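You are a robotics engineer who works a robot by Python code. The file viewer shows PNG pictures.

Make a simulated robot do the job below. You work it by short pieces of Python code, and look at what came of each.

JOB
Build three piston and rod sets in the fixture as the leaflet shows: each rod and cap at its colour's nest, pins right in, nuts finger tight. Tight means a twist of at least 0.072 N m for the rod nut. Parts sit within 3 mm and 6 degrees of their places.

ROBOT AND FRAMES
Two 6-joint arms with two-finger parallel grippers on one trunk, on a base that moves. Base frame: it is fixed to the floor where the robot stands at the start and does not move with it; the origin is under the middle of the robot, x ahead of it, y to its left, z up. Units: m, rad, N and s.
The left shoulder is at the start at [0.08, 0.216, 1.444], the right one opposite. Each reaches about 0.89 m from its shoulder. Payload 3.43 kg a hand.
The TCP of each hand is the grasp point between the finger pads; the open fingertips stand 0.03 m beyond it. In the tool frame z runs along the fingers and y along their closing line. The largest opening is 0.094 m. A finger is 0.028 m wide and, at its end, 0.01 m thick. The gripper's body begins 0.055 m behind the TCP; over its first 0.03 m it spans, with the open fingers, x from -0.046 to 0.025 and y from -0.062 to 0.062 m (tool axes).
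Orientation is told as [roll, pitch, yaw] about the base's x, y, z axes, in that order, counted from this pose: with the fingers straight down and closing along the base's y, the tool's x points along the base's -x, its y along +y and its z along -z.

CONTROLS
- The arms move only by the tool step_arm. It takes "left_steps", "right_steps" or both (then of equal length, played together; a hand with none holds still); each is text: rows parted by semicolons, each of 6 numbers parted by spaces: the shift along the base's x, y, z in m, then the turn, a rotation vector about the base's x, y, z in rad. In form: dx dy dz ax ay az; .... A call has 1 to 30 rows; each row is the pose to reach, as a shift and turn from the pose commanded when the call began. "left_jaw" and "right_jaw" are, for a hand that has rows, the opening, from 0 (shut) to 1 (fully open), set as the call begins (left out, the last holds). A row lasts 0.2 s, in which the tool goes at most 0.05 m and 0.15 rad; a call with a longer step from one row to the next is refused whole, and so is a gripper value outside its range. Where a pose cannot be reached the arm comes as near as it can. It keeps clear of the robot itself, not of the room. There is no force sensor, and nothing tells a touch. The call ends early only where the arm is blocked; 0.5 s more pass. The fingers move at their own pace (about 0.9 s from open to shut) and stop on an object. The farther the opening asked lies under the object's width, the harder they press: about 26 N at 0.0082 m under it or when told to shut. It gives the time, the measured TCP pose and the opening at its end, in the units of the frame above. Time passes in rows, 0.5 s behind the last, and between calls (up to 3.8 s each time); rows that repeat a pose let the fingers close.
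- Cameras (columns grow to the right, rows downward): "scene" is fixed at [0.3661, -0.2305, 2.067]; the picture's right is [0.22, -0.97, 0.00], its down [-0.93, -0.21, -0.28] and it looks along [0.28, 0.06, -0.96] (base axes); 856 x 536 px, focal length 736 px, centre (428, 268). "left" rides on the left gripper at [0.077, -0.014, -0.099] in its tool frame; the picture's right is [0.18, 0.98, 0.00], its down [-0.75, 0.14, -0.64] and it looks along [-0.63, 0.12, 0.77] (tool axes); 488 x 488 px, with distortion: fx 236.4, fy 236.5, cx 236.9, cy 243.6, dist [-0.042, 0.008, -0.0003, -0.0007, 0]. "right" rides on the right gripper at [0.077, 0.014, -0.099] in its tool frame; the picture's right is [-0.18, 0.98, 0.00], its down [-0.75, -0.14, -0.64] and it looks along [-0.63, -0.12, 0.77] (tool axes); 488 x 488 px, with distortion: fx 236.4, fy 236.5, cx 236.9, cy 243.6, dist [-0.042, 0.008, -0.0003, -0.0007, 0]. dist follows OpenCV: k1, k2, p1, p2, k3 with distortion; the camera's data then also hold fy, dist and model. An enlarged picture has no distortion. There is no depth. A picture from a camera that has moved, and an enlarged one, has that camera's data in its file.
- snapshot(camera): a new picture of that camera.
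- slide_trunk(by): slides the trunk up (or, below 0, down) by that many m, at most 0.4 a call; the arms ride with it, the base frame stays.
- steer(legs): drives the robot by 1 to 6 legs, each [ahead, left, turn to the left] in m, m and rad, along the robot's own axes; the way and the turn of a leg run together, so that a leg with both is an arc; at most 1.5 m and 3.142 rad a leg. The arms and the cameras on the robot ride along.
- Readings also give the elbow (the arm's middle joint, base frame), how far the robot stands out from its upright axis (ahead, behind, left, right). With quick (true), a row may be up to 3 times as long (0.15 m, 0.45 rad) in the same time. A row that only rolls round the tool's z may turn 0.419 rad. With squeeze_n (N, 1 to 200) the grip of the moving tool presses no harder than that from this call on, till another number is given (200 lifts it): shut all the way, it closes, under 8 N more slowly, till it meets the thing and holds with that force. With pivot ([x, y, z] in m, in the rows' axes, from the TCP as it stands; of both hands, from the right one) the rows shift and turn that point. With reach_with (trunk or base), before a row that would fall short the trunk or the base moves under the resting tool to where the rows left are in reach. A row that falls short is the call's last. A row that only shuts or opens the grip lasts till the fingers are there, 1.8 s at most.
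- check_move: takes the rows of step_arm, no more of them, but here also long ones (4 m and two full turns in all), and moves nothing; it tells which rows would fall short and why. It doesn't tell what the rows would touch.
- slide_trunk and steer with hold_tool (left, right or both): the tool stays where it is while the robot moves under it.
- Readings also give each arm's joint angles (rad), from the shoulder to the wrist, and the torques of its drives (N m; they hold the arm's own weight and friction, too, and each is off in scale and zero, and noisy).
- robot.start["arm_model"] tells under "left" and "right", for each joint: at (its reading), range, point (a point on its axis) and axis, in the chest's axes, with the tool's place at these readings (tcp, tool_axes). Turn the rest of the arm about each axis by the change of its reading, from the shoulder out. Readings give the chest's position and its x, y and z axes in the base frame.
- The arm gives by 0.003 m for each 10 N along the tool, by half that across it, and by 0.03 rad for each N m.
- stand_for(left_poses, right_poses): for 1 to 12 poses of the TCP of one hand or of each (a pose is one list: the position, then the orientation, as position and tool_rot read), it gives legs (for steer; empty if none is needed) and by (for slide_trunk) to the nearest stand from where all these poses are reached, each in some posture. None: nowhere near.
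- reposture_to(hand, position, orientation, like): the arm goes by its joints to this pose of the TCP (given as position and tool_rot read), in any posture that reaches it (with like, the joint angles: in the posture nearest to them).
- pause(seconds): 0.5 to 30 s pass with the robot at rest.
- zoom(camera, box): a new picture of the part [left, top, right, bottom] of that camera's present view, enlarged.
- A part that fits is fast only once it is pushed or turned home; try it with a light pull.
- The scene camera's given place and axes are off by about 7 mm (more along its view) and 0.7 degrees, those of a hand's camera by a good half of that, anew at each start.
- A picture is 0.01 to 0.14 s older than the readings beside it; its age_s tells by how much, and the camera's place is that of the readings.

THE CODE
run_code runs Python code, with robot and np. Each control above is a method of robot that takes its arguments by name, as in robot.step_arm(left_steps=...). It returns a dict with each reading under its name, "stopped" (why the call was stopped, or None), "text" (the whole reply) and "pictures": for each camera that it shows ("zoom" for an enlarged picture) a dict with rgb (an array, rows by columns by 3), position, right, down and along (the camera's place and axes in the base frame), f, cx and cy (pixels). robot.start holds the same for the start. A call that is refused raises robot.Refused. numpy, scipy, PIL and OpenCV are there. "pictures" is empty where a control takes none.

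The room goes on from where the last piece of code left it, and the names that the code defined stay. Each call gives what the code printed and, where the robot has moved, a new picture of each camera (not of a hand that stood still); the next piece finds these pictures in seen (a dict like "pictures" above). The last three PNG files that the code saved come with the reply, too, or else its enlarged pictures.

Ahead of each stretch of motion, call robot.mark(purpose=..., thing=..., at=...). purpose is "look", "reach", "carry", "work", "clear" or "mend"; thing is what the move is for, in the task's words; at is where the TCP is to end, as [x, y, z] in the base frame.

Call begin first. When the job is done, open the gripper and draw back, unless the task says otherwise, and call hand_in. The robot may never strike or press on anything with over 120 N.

Request:
begin()

```text
The code runs in /workdir/runs/start0.
time_s: 0.0
left_position: [0.4611, -0.0146, 0.9999]
left_tool_rot: [0.0, 0.0, -0.001]
left_width: 0.0941
left_joint angles: [-0.545, 0.295, 0.0, 1.703, 0.0, -1.997, 0.545]
left_joint torques: [0.48, 15.12, 0.8, 6.48, 0.0, 0.23, -0.07]
left_elbow: [0.2011, 0.1424, 1.1073]
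right_position: [0.4013, -0.5313, 1.0003]
right_tool_rot: [0.0, 0.001, 0.001]
right_width: 0.0944
right_joint angles: [0.777, 0.304, 0.0, 1.688, 0.0, -1.991, -0.777]
right_joint torques: [-0.04, 9.61, 0.16, 7.81, 0.16, -0.06, 0.0]
right_elbow: [0.1823, -0.3185, 1.1097]
trunk travel left (down, up): [-0.775, 0.065]
robot x, y, heading: [-0.0004, -0.002, -0.001]
stands out: [0.514, 0.332, 0.311, 0.593]
chest position: [0.0002, -0.0007, 1.4429]
chest axes: [[1.0, 0.0, -0.0002], [0.0, 1.0, 0.0001], [0.0002, -0.0001, 1.0]]
at 0 s; pictures: scene, right, left
```

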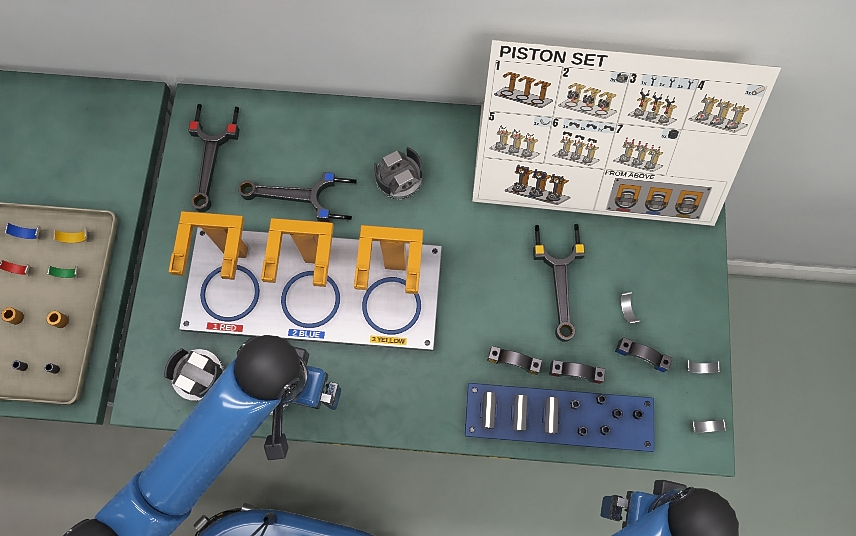

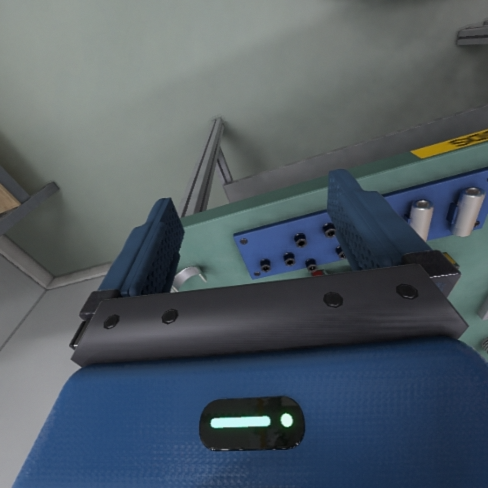

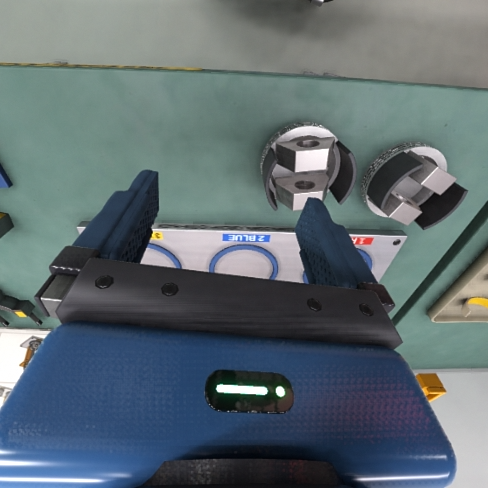

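```python
import json
print(robot.start.keys())
print(robot.start['arm_model'])
for k,v in robot.start['pictures'].items():
    print(k,{a:b for a,b in v.items() if a!='rgb'})
r=robot.zoom(camera='scene',box=[470,30,790,230])
print({a:b for a,b in r['pictures']['zoom'].items() if a!='rgb'}, r['pictures']['zoom']['rgb'].shape)
robot.zoom(camera='scene',box=[485,55,625,135])
robot.zoom(camera='scene',box=[620,65,770,145])
```

```text
dict_keys(['stopped', 'text', 'time_s', 'left_position', 'left_tool_rot', 'left_width', 'left_joint angles', 'left_joint torques', 'left_elbow', 'right_position', 'right_tool_rot', 'right_width', 'right_joint angles', 'right_joint torques', 'right_elbow', 'trunk travel left (down, up)', 'robot x, y, heading', 'stands out', 'chest position', 'chest axes', 'pictures', 'arm_model'])
{'left': {'at': [-0.54507, 0.29409, 0.0, 1.70257, 0.0, -1.99666, 0.54507], 'range': [[-1.8675, 1.8675], [-1.15192, 2.16421], [0.0, 0.0], [0.03491, 2.56563], [-2.86234, 2.86234], [-2.00713, 2.00713], [-3.00197, 3.00197]], 'point': [[0.0797, 0.2158, 0.1021], [0.0797, 0.2158, 0.0002], [0.1067, 0.1994, -0.1039], [0.1999, 0.1429, -0.3359], [0.2921, 0.087, -0.3276], [0.4602, -0.015, -0.2384], [0.4602, -0.015, -0.3084]], 'axis': [[-0.0002, 0.0001, 1.0], [-0.5185, -0.855, 0.0], [0.0, 0.0, 0.0], [-0.5185, -0.855, 0.0], [-0.7786, 0.4722, -0.4134], [-0.5185, -0.8551, 0.0], [-0.0002, 0.0001, 1.0]], 'slides': [False, False, False, False, False, False, False], 'tcp': [0.4603, -0.015, -0.4434], 'tool_axes': [[-1.0, 0.0, -0.0002], [0.0, 1.0, -0.0001], [0.0002, -0.0001, -1.0]]}, 'right': {'at': [0.77702, 0.30439, 0.0, 1.68756, 0.0, -1.99194, -0.77702], 'range': [[-1.8675, 1.8675], [-1.15192, 2.16421], [0.0, 0.0], [0.03491, 2.56563], [-2.86234, 2.86234], [-2.00713, 2.00713], [-3.00197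, 3.00197]], 'point': [[0.0797, -0.2155, 0.1021], [0.0797, -0.2155, 0.0003], [0.103, -0.2383, -0.1035], [0.1824, -0.3164, -0.3344], [0.2593, -0.3921, -0.3266], [0.3998, -0.5302, -0.2383], [0.3998, -0.5302, -0.3083]], 'axis': [[0.0002, -0.0001, -1.0], [-0.7011, -0.713, -0.0001], [0.0, 0.0, 0.0], [-0.7011, -0.713, -0.0001], [0.6506, -0.6398, 0.409], [-0.7012, -0.713, 0.0], [0.0002, -0.0002, -1.0]], 'slides': [False, False, False, False, False, False, False], 'tcp': [0.3999, -0.5303, -0.4433], 'tool_axes': [[-1.0, 0.0001, -0.0002], [0.0001, 1.0, -0.0002], [0.0002, -0.0002, -1.0]]}}
scene {'position': array([ 0.3661, -0.2305,  2.067 ]), 'right': array([ 0.223 , -0.9748,  0.    ]), 'down': array([-0.9348, -0.2139, -0.2835]), 'along': array([ 0.2763,  0.0632, -0.959 ]), 'f': 736.3, 'cx': 428.0, 'cy': 268.0, 'age_s': 0.072}
right {'position': array([ 0.322 , -0.5156,  1.0981]), 'right': array([0.1844, 0.9829, 0.0018]), 'down': array([ 0.7532, -0.1424,  0.6421]), 'along': array([ 0.6314, -0.117 , -0.7665]), 'f': 236.4, 'cx': 236.9, 'cy': 243.6, 'fy': 236.5, 'dist': array([-0.042 ,  0.008 , -0.0003, -0.0007,  0.    ]), 'model': 'radial', 'age_s': 0.028}
left {'position': array([ 0.3839, -0.0298,  1.0995]), 'right': array([-1.848e-01,  9.828e-01,  8.000e-04]), 'down': array([0.7539, 0.1413, 0.6416]), 'along': array([ 0.6304,  0.1191, -0.7671]), 'f': 236.4, 'cx': 236.9, 'cy': 243.6, 'fy': 236.5, 'dist': array([-0.042 ,  0.008 , -0.0003, -0.0007,  0.    ]), 'model': 'radial', 'age_s': 0.039}
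{'position': array([ 0.3661, -0.2305,  2.067 ]), 'right': array([ 0.223 , -0.9748,  0.    ]), 'down': array([-0.9348, -0.2139, -0.2835]), 'along': array([ 0.2763,  0.0632, -0.959 ]), 'f': 1969.7, 'cx': -112.3, 'cy': 637.1, 'age_s': 0.072} (536, 856, 3)
at 0 s; pictures: 002_zoom.png, 003_zoom.png, 004_zoom.png
```

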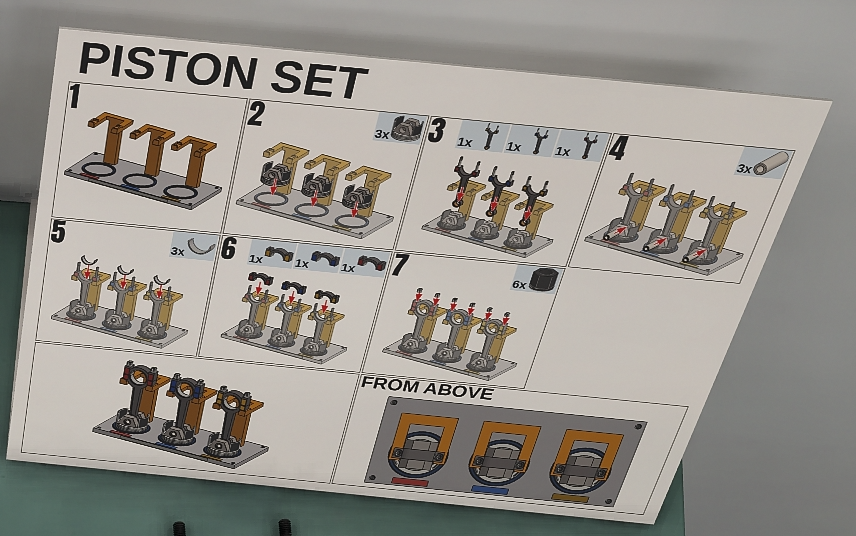

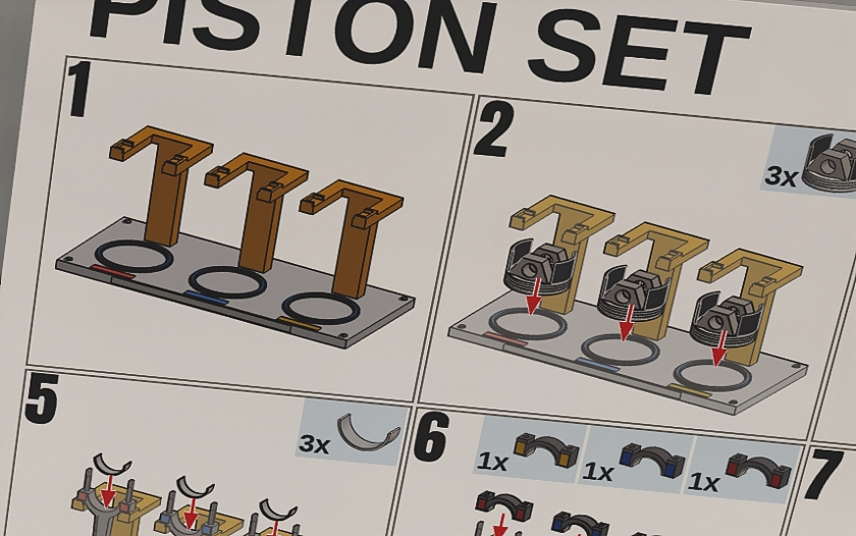

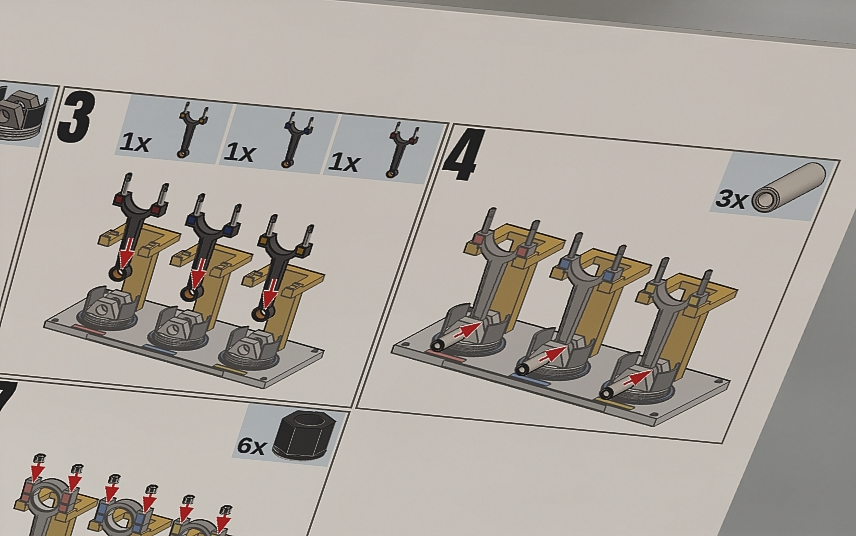

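```python
robot.zoom(camera='scene',box=[480,110,620,175])
robot.zoom(camera='scene',box=[475,150,610,215])
robot.zoom(camera='scene',box=[600,160,730,230])
```

```text
at 0 s; pictures: 005_zoom.png, 006_zoom.png, 007_zoom.png
```

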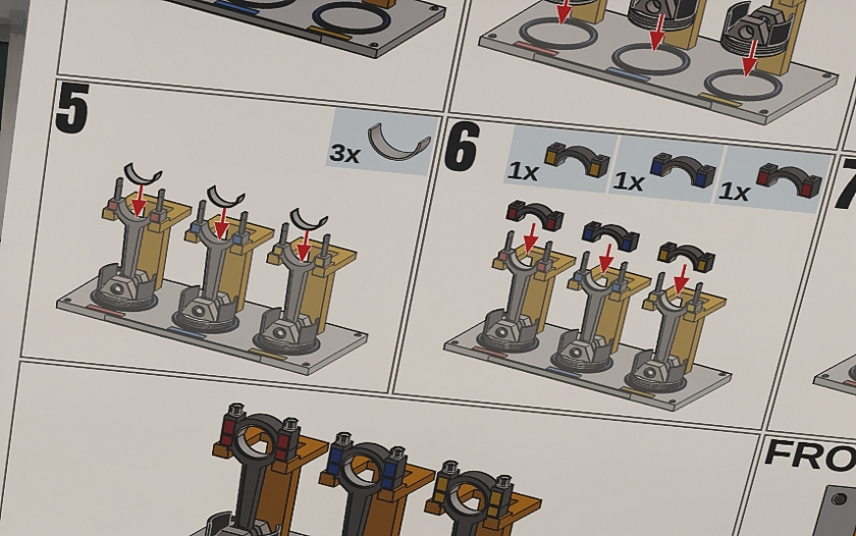

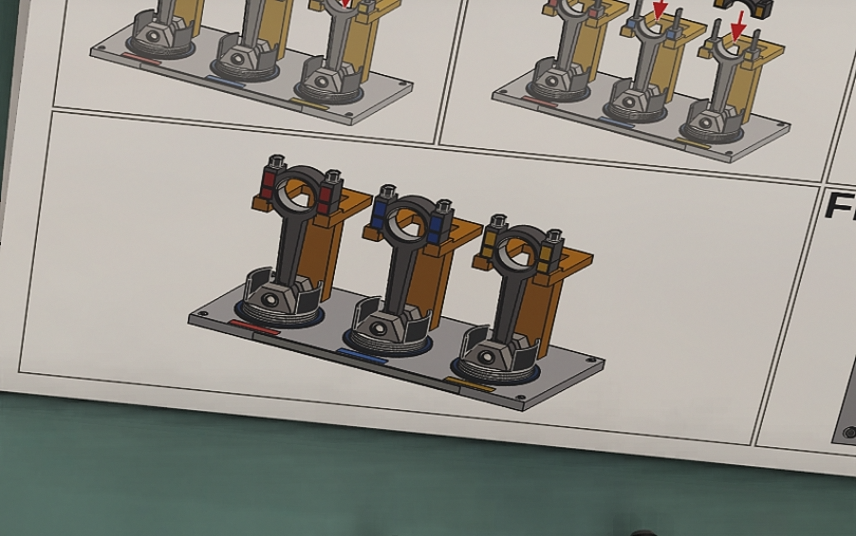

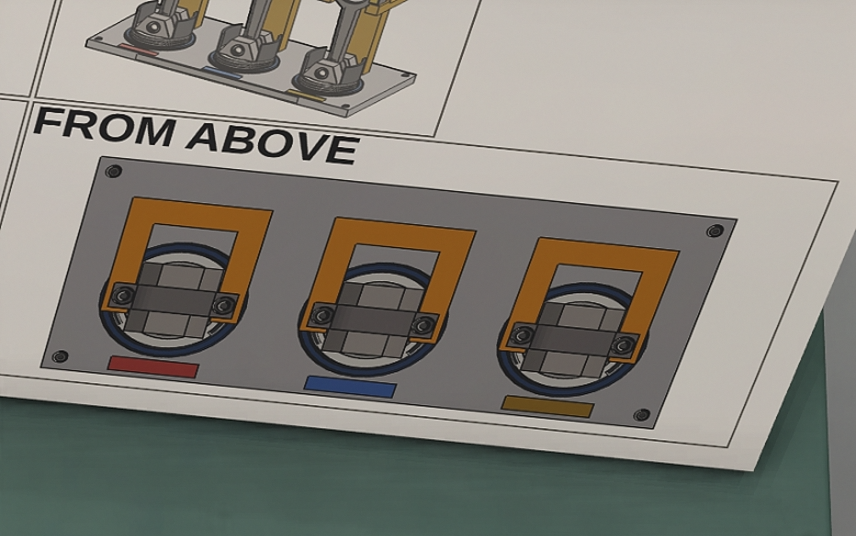

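```python
robot.zoom(camera='scene',box=[160,190,450,370])
robot.zoom(camera='scene',box=[170,85,440,245])
robot.zoom(camera='scene',box=[460,280,740,460])
```

```text
at 0 s; pictures: 008_zoom.png, 009_zoom.png, 010_zoom.png
```

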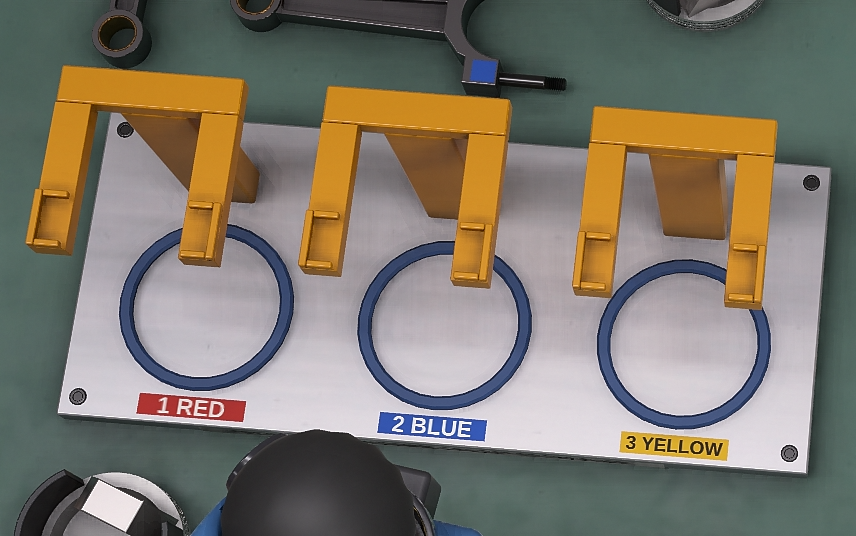

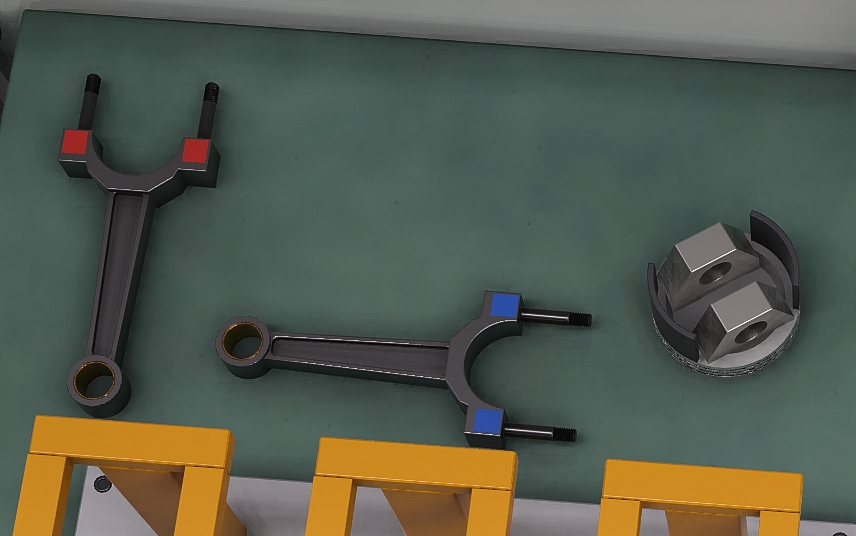

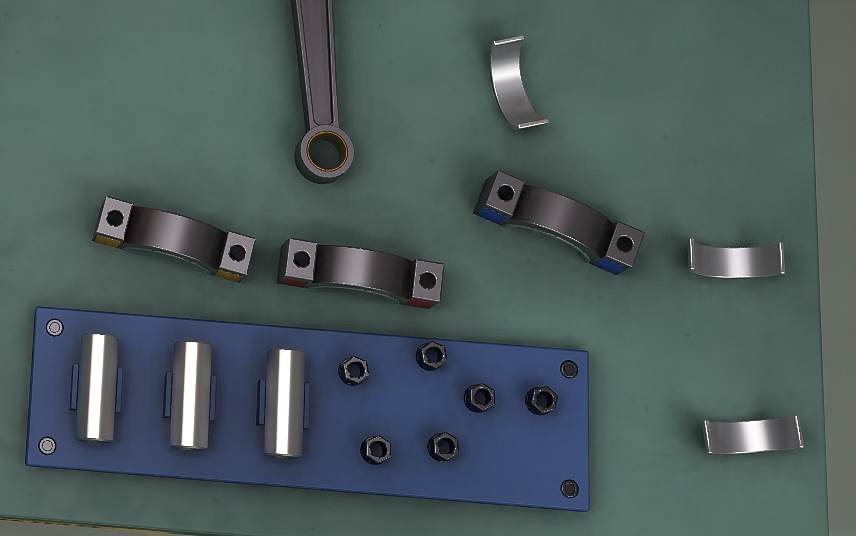

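```python
robot.zoom(camera='right',box=[370,160,488,270])
robot.zoom(camera='right',box=[220,190,360,300])
robot.zoom(camera='left',box=[250,100,480,250])
```

```text
at 0 s; pictures: 011_zoom.png, 012_zoom.png, 013_zoom.png
```

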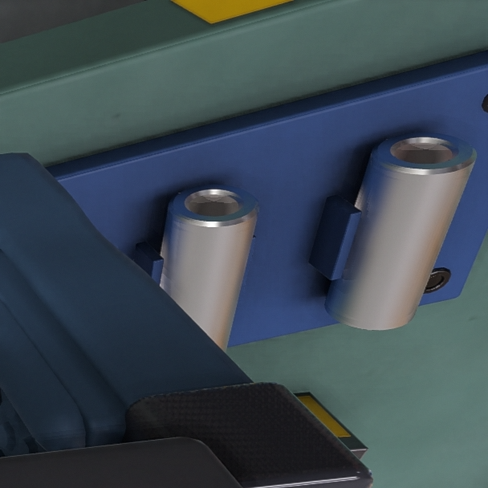

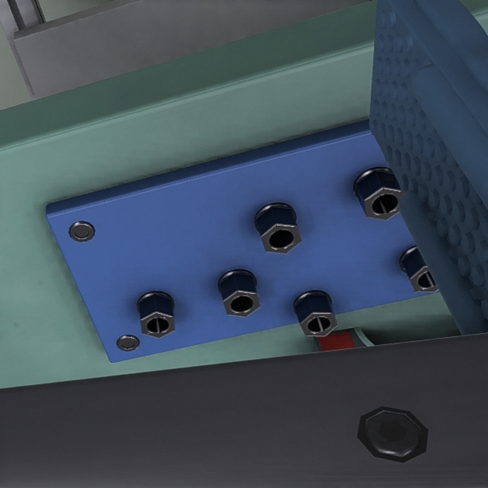

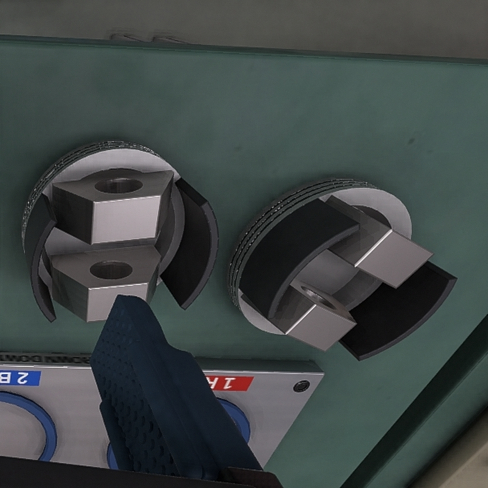

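```python
robot.zoom(camera='scene',box=[460,370,600,450])
robot.zoom(camera='scene',box=[480,325,620,400])
robot.zoom(camera='scene',box=[600,280,740,370])
```

```text
at 0 s; pictures: 014_zoom.png, 015_zoom.png, 016_zoom.png
```

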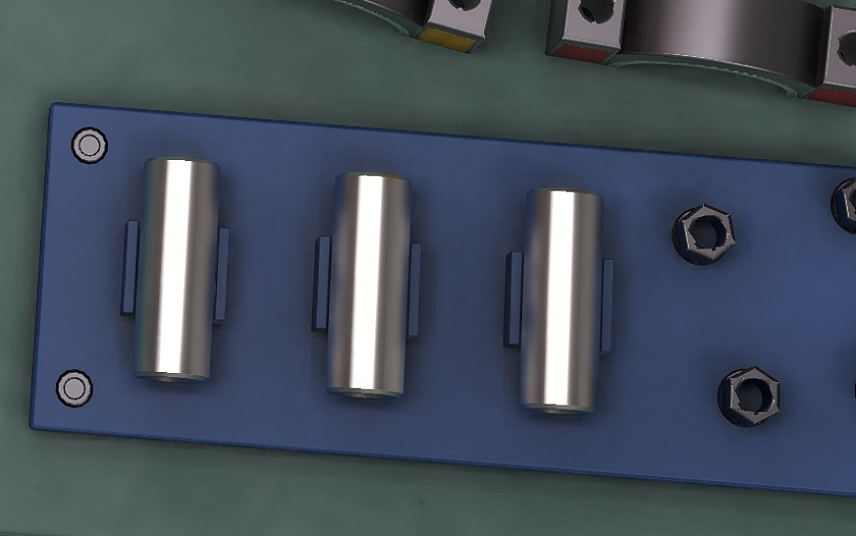

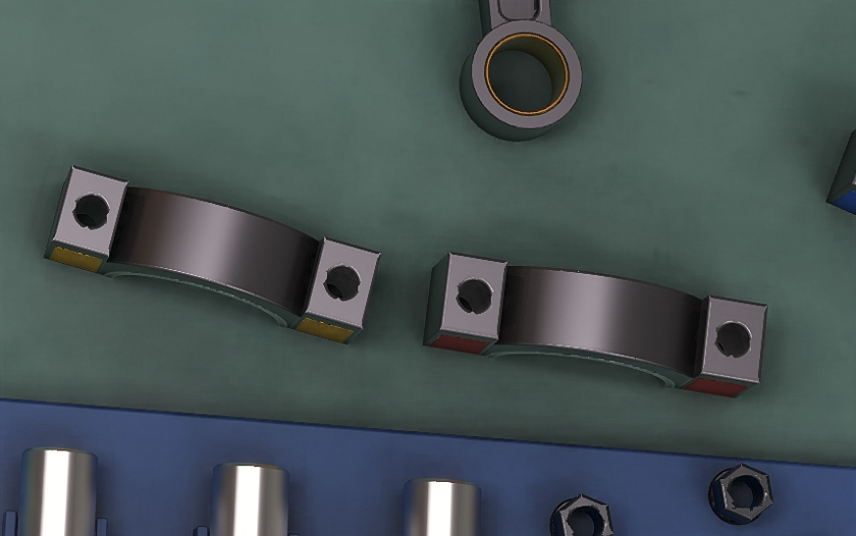

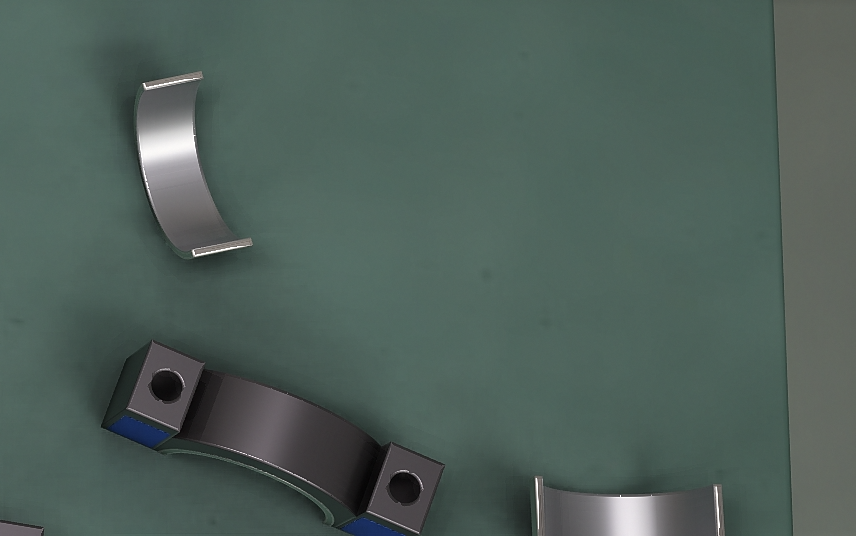

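```python
from PIL import Image
import cv2
def save(a,name): Image.fromarray(np.ascontiguousarray(a)).save(name)
a=robot.zoom(camera='left',box=[150,190,310,270])['pictures']['zoom']['rgb']
save(cv2.resize(a[::-1,::-1],None,fx=2,fy=2,interpolation=cv2.INTER_CUBIC),'a.png')
a=robot.zoom(camera='left',box=[0,0,244,244])['pictures']['zoom']['rgb']
save(cv2.resize(a[::-1,::-1],None,fx=2,fy=2,interpolation=cv2.INTER_CUBIC),'b.png')
a=robot.zoom(camera='scene',box=[0,190,240,430])['pictures']['zoom']['rgb']
save(a,'c.png')
```

```text
at 0 s; pictures: a.png, b.png, c.png
```

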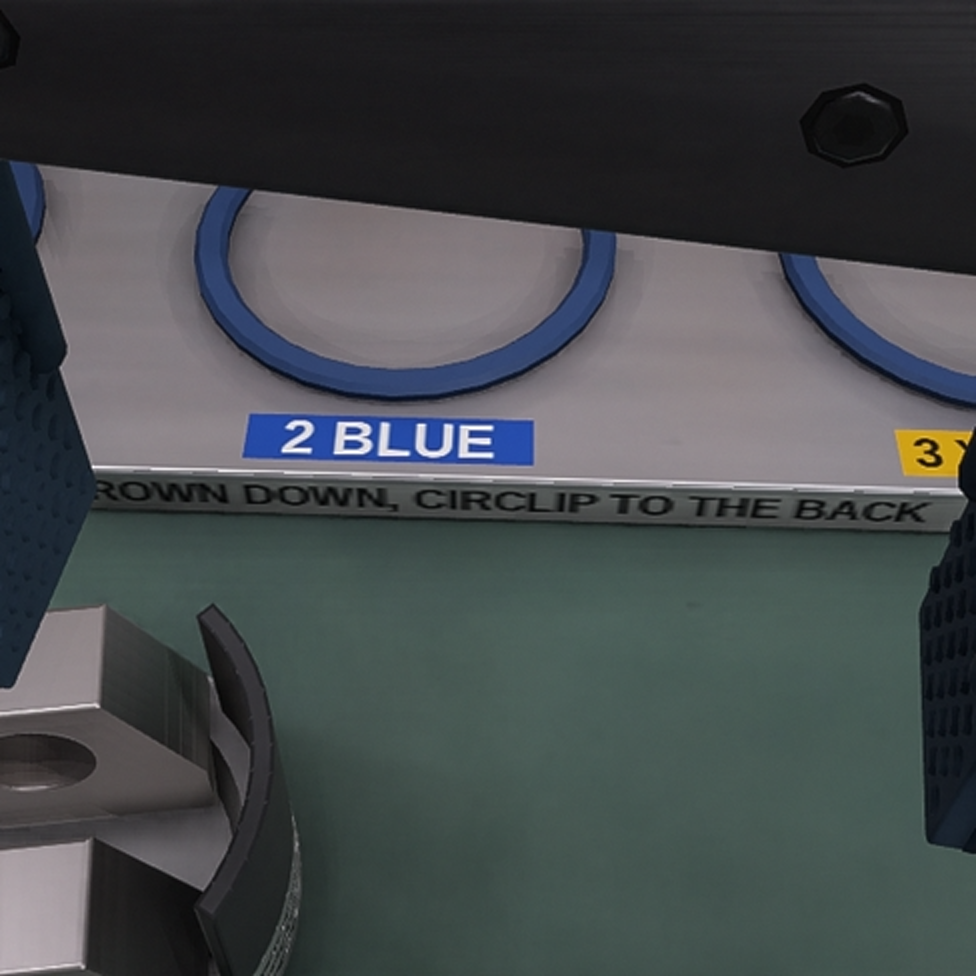

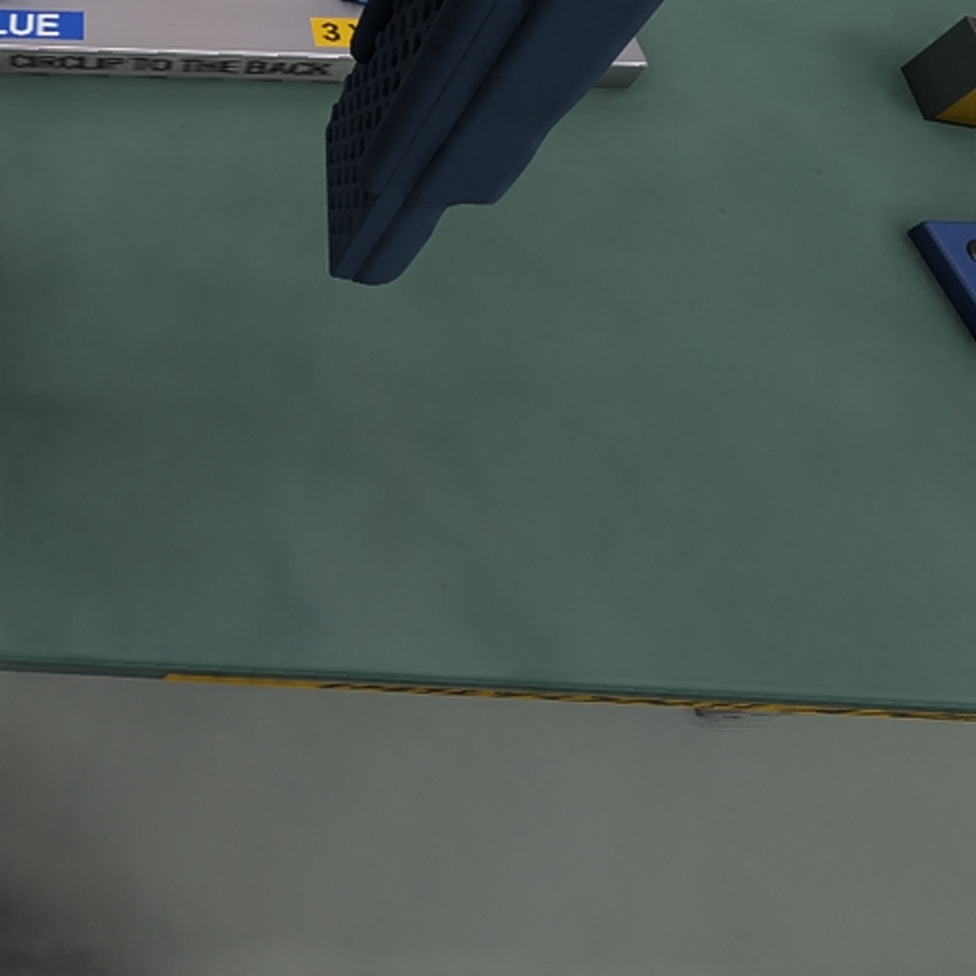

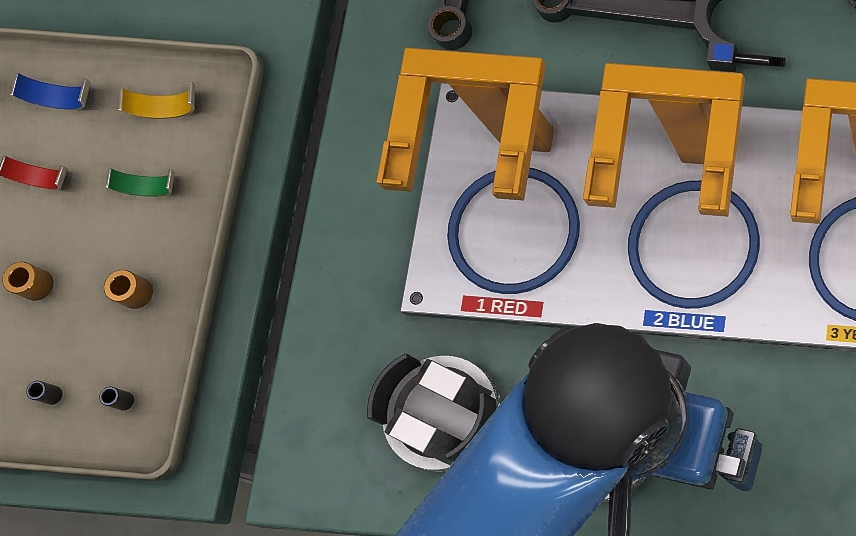

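```python
def Z(cam,box,name,k=1,flip=False):
    p=robot.zoom(camera=cam,box=box)['pictures']['zoom']
    a=p['rgb']
    if flip: a=a[::-1,::-1]
    if k!=1: a=cv2.resize(np.ascontiguousarray(a),None,fx=k,fy=k,interpolation=cv2.INTER_CUBIC)
    if name: save(a,name)
    return p
Z('left',[258,115,358,215],'a.png',2)
Z('left',[355,130,475,240],'b.png',2)
Z('scene',[355,140,445,205],'c.png',1.5);
```

```text
at 0 s; pictures: a.png, b.png, c.png
```

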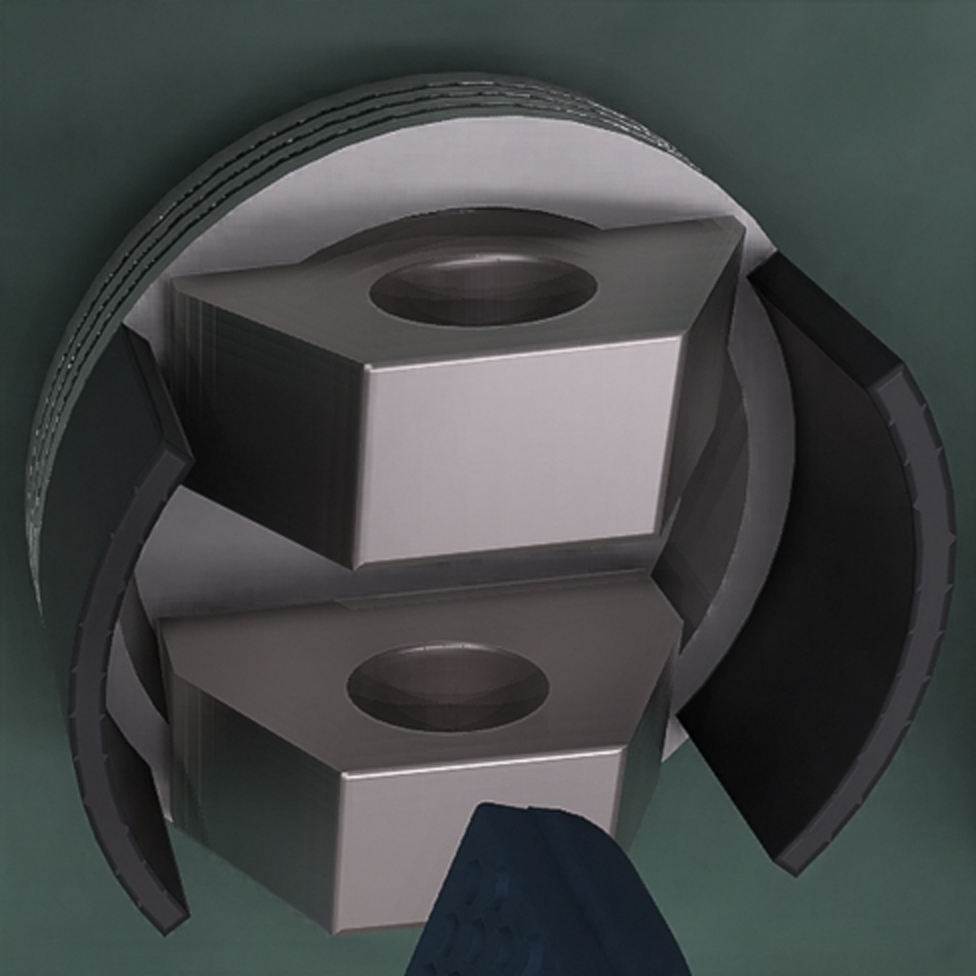

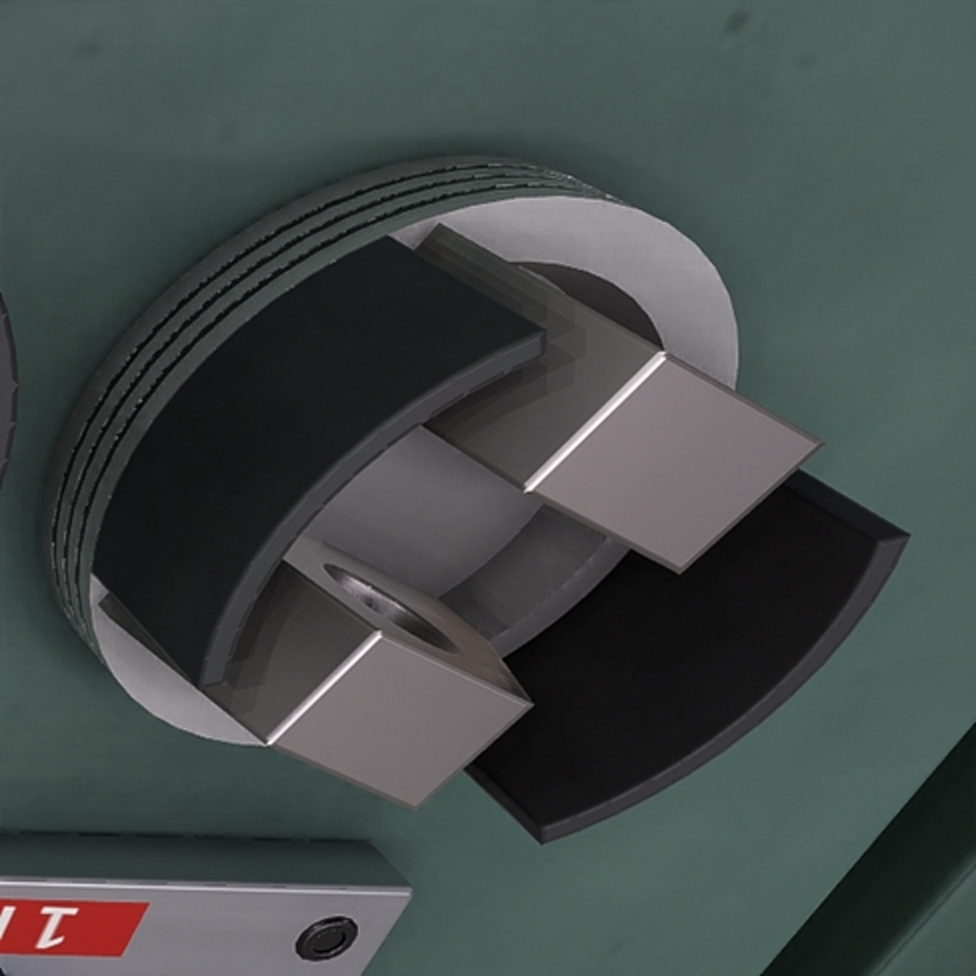

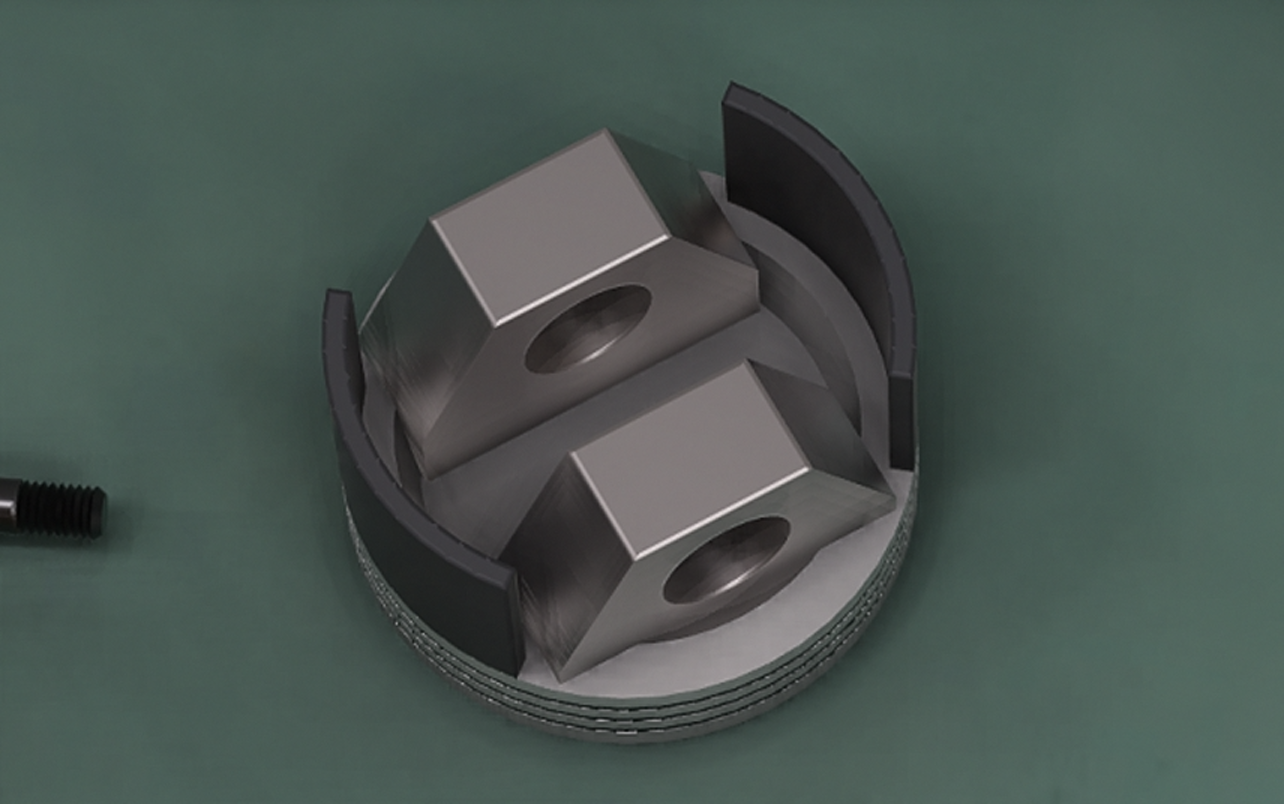

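```python
from scipy.spatial.transform import Rotation as Rot
from scipy.optimize import least_squares
np.set_printoptions(precision=4,suppress=True,linewidth=160)
R0=np.diag([-1.,1,-1])
def Rtool(rpy): return Rot.from_euler('xyz',rpy).as_matrix()@R0
def rv(v): return Rot.from_rotvec(v).as_matrix()
def camR(p): 
    R=np.array([p['right'],p['down'],p['along']]).T
    u,s,vt=np.linalg.svd(R); return u@vt
def rayc(p,uv):
    if 'dist' in p and p.get('dist') is not None:
        K=np.array([[p['f'],0,p['cx']],[0,p.get('fy',p['f']),p['cy']],[0,0,1]])
        x=cv2.undistortPoints(np.array([[uv]],float),K,np.array(p['dist']))[0,0]
    else: x=np.array([(uv[0]-p['cx'])/p['f'],(uv[1]-p['cy'])/p.get('fy',p['f'])])
    return np.array([x[0],x[1],1.])
def ray0(p,uv):
    d=camR(p)@rayc(p,uv); return np.array(p['position']),d/np.linalg.norm(d)
def tri(rays):
    A=np.zeros((3,3));b=np.zeros(3)
    for o,d in rays:
        M=np.eye(3)-np.outer(d,d);A+=M;b+=M@o
    X=np.linalg.solve(A,b)
    return X,[np.linalg.norm(np.cross(X-o,d)) for o,d in rays]
S0=robot.start
P=S0['pictures']
print('fix screw FL',tri([ray0(P['scene'],(186.5,324.3)),ray0(P['left'],(397,242.5))]))
print('tray screw near right',tri([ray0(P['scene'],(646,444)),ray0(P['right'],(243.5,241))]))
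print('tray screw far right',tri([ray0(P['scene'],(646,404.5)),ray0(P['right'],(256.5,276))]))
for h in ['left','right']:
    R=Rtool(S0[h+'_tool_rot']); print(h,R.T@(P[h]['position']-np.array(S0[h+'_position'])), R.T@camR(P[h]))
print(S0['left_position'],S0['left_tool_rot'],S0['left_joint angles'])
```

```text
fix screw FL (array([0.5311, 0.2147, 0.8671]), [np.float64(0.00505285690112358), np.float64(0.005052856901123655)])
tray screw near right (array([ 0.5025, -0.5455,  0.8785]), [np.float64(0.0050499498997186405), np.float64(0.005049949899718535)])
tray screw far right (array([ 0.5633, -0.537 ,  0.8817]), [np.float64(0.004019602289575355), np.float64(0.004019602289575524)])
left [ 0.0772 -0.0153 -0.0996] [[ 0.1858 -0.7538 -0.6303]
 [ 0.9826  0.142   0.1198]
 [-0.0008 -0.6416  0.7671]]
right [ 0.0794  0.0158 -0.0977] [[-0.1853 -0.7524 -0.6321]
 [ 0.9827 -0.1432 -0.1177]
 [-0.002  -0.6429  0.7659]]
[0.4611, -0.0146, 0.9999] [0.0, 0.0, -0.001] [-0.545, 0.295, 0.0, 1.703, 0.0, -1.997, 0.545]
at 0 s; pictures: none, as the robot has not moved
```

```python
def onz0(p,uv,z):
    o,d=ray0(p,uv); return o+d*(z-o[2])/d[2]
sc=P['scene']
for n,uv,z in [('ring1',(230,293.5),.87),('ring2',(310.5,300),.87),('ring3',(391.5,306.5),.87),('plFL',(180,329),.87),('plFR',(433,349),.87),('plBR',(441,246),.87),
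   ('tabFL',(111,425),.86),('tabFR',(734,474),.86),('tabBL',(178,84),.86),('pistC',(398,176),.88),('pistB',(196,375),.88),
   ('red small',(200,201),.88),('red L',(196,126),.88),('red R',(232,129),.88),('blue small',(246,188),.88),('blueA',(329,177),.88),('blueB',(323,213),.88),
   ('yel small',(566,330),.88),('yelL',(539,249),.88),('yelR',(579,248),.88),('pin1',(488,410),.88),('pin2',(520,412),.88),('pin3',(551,415),.88),('leafL',(473,201),.86),('leafR',(715,224),.86)]:
    print(n,onz0(sc,uv,z))
AM=S0['arm_model']
def fk(h,q,chest=None,all_=False):
    m=AM[h]; T=np.eye(4); pts=[]
    for i in range(7):
        a=np.array(m['axis'][i]); pt=np.array(m['point'][i])
        pts.append(T[:3,:3]@pt+T[:3,3])
        if np.linalg.norm(a)<.5: continue
        R=rv(a/np.linalg.norm(a)*(q[i]-m['at'][i])); Ti=np.eye(4);Ti[:3,:3]=R;Ti[:3,3]=pt-R@pt
        T=T@Ti
    c=np.array([0,0,1.4433]) if chest is None else np.array(chest)
    p=T[:3,:3]@np.array(m['tcp'])+T[:3,3]+c
    R=T[:3,:3]@np.array(m['tool_axes']).T
    if all_: return p,R,np.array(pts)+c
    return p,R
IDX=[0,1,3,4,5,6]
def ik(h,p,R,q0,chest=None):
    rg=np.array(AM[h]['range'])[IDX]
    def f(x):
        q=np.zeros(7);q[IDX]=x;pp,RR=fk(h,q,chest)
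        return np.r_[pp-p,0.2*Rot.from_matrix(RR@R.T).as_rotvec()]
    s=least_squares(f,np.clip(np.array(q0)[IDX],rg[:,0]+1e-4,rg[:,1]-1e-4),bounds=(rg[:,0],rg[:,1]))
    q=np.zeros(7);q[IDX]=s.x;return q,np.linalg.norm(s.fun)
print(fk('left',S0['left_joint angles'],all_=True))
for i in range(2):
    s=robot.snapshot(camera='left'); print(s.keys(), s['pictures']['left']['position'])
```

```text
ring1 [0.5934 0.1623 0.87  ]
ring2 [0.6127 0.0277 0.87  ]
ring3 [ 0.6321 -0.1071  0.87  ]
plFL [0.5169 0.225  0.87  ]
plFR [ 0.5777 -0.1905  0.87  ]
plBR [ 0.7542 -0.1645  0.87  ]
tabFL [0.3436 0.2873 0.86  ]
tabFR [ 0.491  -0.6975  0.86  ]
tabBL [0.9562 0.3779 0.86  ]
pistC [ 0.8597 -0.0639  0.88  ]
pistB [0.4494 0.1722 0.88  ]
red small [0.7379 0.2586 0.88  ]
red L [0.8732 0.3098 0.88  ]
red R [0.8819 0.2455 0.88  ]
blue small [0.7789 0.1882 0.88  ]
blueA [0.831  0.0531 0.88  ]
blueB [0.764  0.0457 0.88  ]
yel small [ 0.6552 -0.3966  0.88  ]
yelL [ 0.7828 -0.3281  0.88  ]
yelR [ 0.7997 -0.3938  0.88  ]
pin1 [ 0.4999 -0.2978  0.88  ]
pin2 [ 0.5081 -0.348   0.88  ]
pin3 [ 0.5145 -0.3969  0.88  ]
leafL [ 0.8512 -0.2006  0.86  ]
leafR [ 0.9031 -0.62    0.86  ]
(array([ 0.4606, -0.0152,  1.0004]), array([[-1.    ,  0.    ,  0.0011],
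       [-0.    ,  1.    , -0.0006],
       [-0.0011, -0.0006, -1.    ]]), array([[ 0.0797,  0.2158,  1.5454],
       [ 0.0797,  0.2158,  1.4435],
       [ 0.1068,  0.1994,  1.3394],
       [ 0.2002,  0.1427,  1.1075],
       [ 0.2924,  0.0869,  1.116 ],
       [ 0.4604, -0.0151,  1.2054],
       [ 0.4604, -0.0151,  1.1354]]))
dict_keys(['stopped', 'text', 'taken', 'pictures']) [ 0.3839 -0.0298  1.0995]
dict_keys(['stopped', 'text', 'taken', 'pictures']) [ 0.3839 -0.0298  1.0995]
at 0 s; pictures: none, as the robot has not moved
```

```python
import time, pickle
def mosaic(cam,box=None,k=6):
    W,H=(856,536) if cam=='scene' else (488,488)
    f0,cx0,cy0=(736.3,428.,268.) if cam=='scene' else (236.4,236.9,243.6)
    if box is None: box=[0,0,W,H]
    tw,th=W/k,H/k
    st=0.94 if cam=='scene' else 0.85
    nx=max(1,int(np.ceil((box[2]-box[0]-tw)/(tw*st)))+1); ny=max(1,int(np.ceil((box[3]-box[1]-th)/(th*st)))+1)
    xs=np.linspace(box[0],box[2]-tw,nx) if nx>1 else [np.clip((box[0]+box[2]-tw)/2,0,W-tw)]
    ys=np.linspace(box[1],box[3]-th,ny) if ny>1 else [np.clip((box[1]+box[3]-th)/2,0,H-th)]
    F=f0*k; CX=cx0*k; CY=cy0*k
    out=np.zeros((int(H*k),int(W*k),3),np.uint8)
    for y in ys:
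        for x in xs:
            p=robot.zoom(camera=cam,box=[float(x),float(y),float(x+tw),float(y+th)])['pictures']['zoom']
            s=F/p['f']; sy=F/p.get('fy',p['f'])
            M=np.array([[s,0,CX-s*p['cx']+(s-1)*.5],[0,sy,CY-sy*p['cy']+(sy-1)*.5]])
            w=cv2.warpAffine(p['rgb'],M,out.shape[1::-1],flags=cv2.INTER_CUBIC)
            m=np.zeros(p['rgb'].shape[:2],np.uint8); m[2:-2,2:-2]=1
            m=cv2.warpAffine(m,M,out.shape[1::-1],flags=cv2.INTER_NEAREST)>0
            out[m]=w[m]
    return dict(rgb=out,position=p['position'],right=p['right'],down=p['down'],along=p['along'],f=F,cx=CX,cy=CY,cam=cam,k=k)
t=time.time()
p=robot.zoom(camera='scene',box=[100.5,100.5,100.5+856/6,100.5+536/6])['pictures']['zoom']; print({a:b for a,b in p.items() if a!='rgb'},time.time()-t)
p=robot.zoom(camera='left',box=[10,10,10+488/4,10+488/4])['pictures']['zoom']; print({a:b for a,b in p.items() if a!='rgb'},time.time()-t)
V={}
V['s0']=mosaic('scene',[105,70,750,536],6); print(time.time()-t)
V['l0']=mosaic('left',[0,40,488,400],4); print(time.time()-t)
V['r0']=mosaic('right',[140,110,488,320],4); print(time.time()-t)
save(cv2.resize(V['s0']['rgb'],None,fx=.3,fy=.3,interpolation=cv2.INTER_AREA),'a.png')
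save(cv2.resize(V['l0']['rgb'],None,fx=.6,fy=.6,interpolation=cv2.INTER_AREA),'b.png')
save(cv2.resize(V['r0']['rgb'],None,fx=.6,fy=.6,interpolation=cv2.INTER_AREA),'c.png')
```

```text
{'position': array([ 0.3661, -0.2305,  2.067 ]), 'right': array([ 0.223 , -0.9748,  0.    ]), 'down': array([-0.9348, -0.2139, -0.2835]), 'along': array([ 0.2763,  0.0632, -0.959 ]), 'f': 4416.9, 'cx': 1964.5, 'cy': 1004.9, 'age_s': 0.072} 1.1184093952178955
{'position': array([ 0.3839, -0.0298,  1.0995]), 'right': array([-0.1848,  0.9828,  0.0008]), 'down': array([0.7539, 0.1413, 0.6416]), 'along': array([ 0.6304,  0.1191, -0.7671]), 'f': 870.2, 'cx': 879.1, 'cy': 905.0, 'age_s': 0.039} 1.8102591037750244
33.3994927406311
49.09523606300354
55.13002252578735
at 0 s; pictures: a.png, b.png, c.png
```

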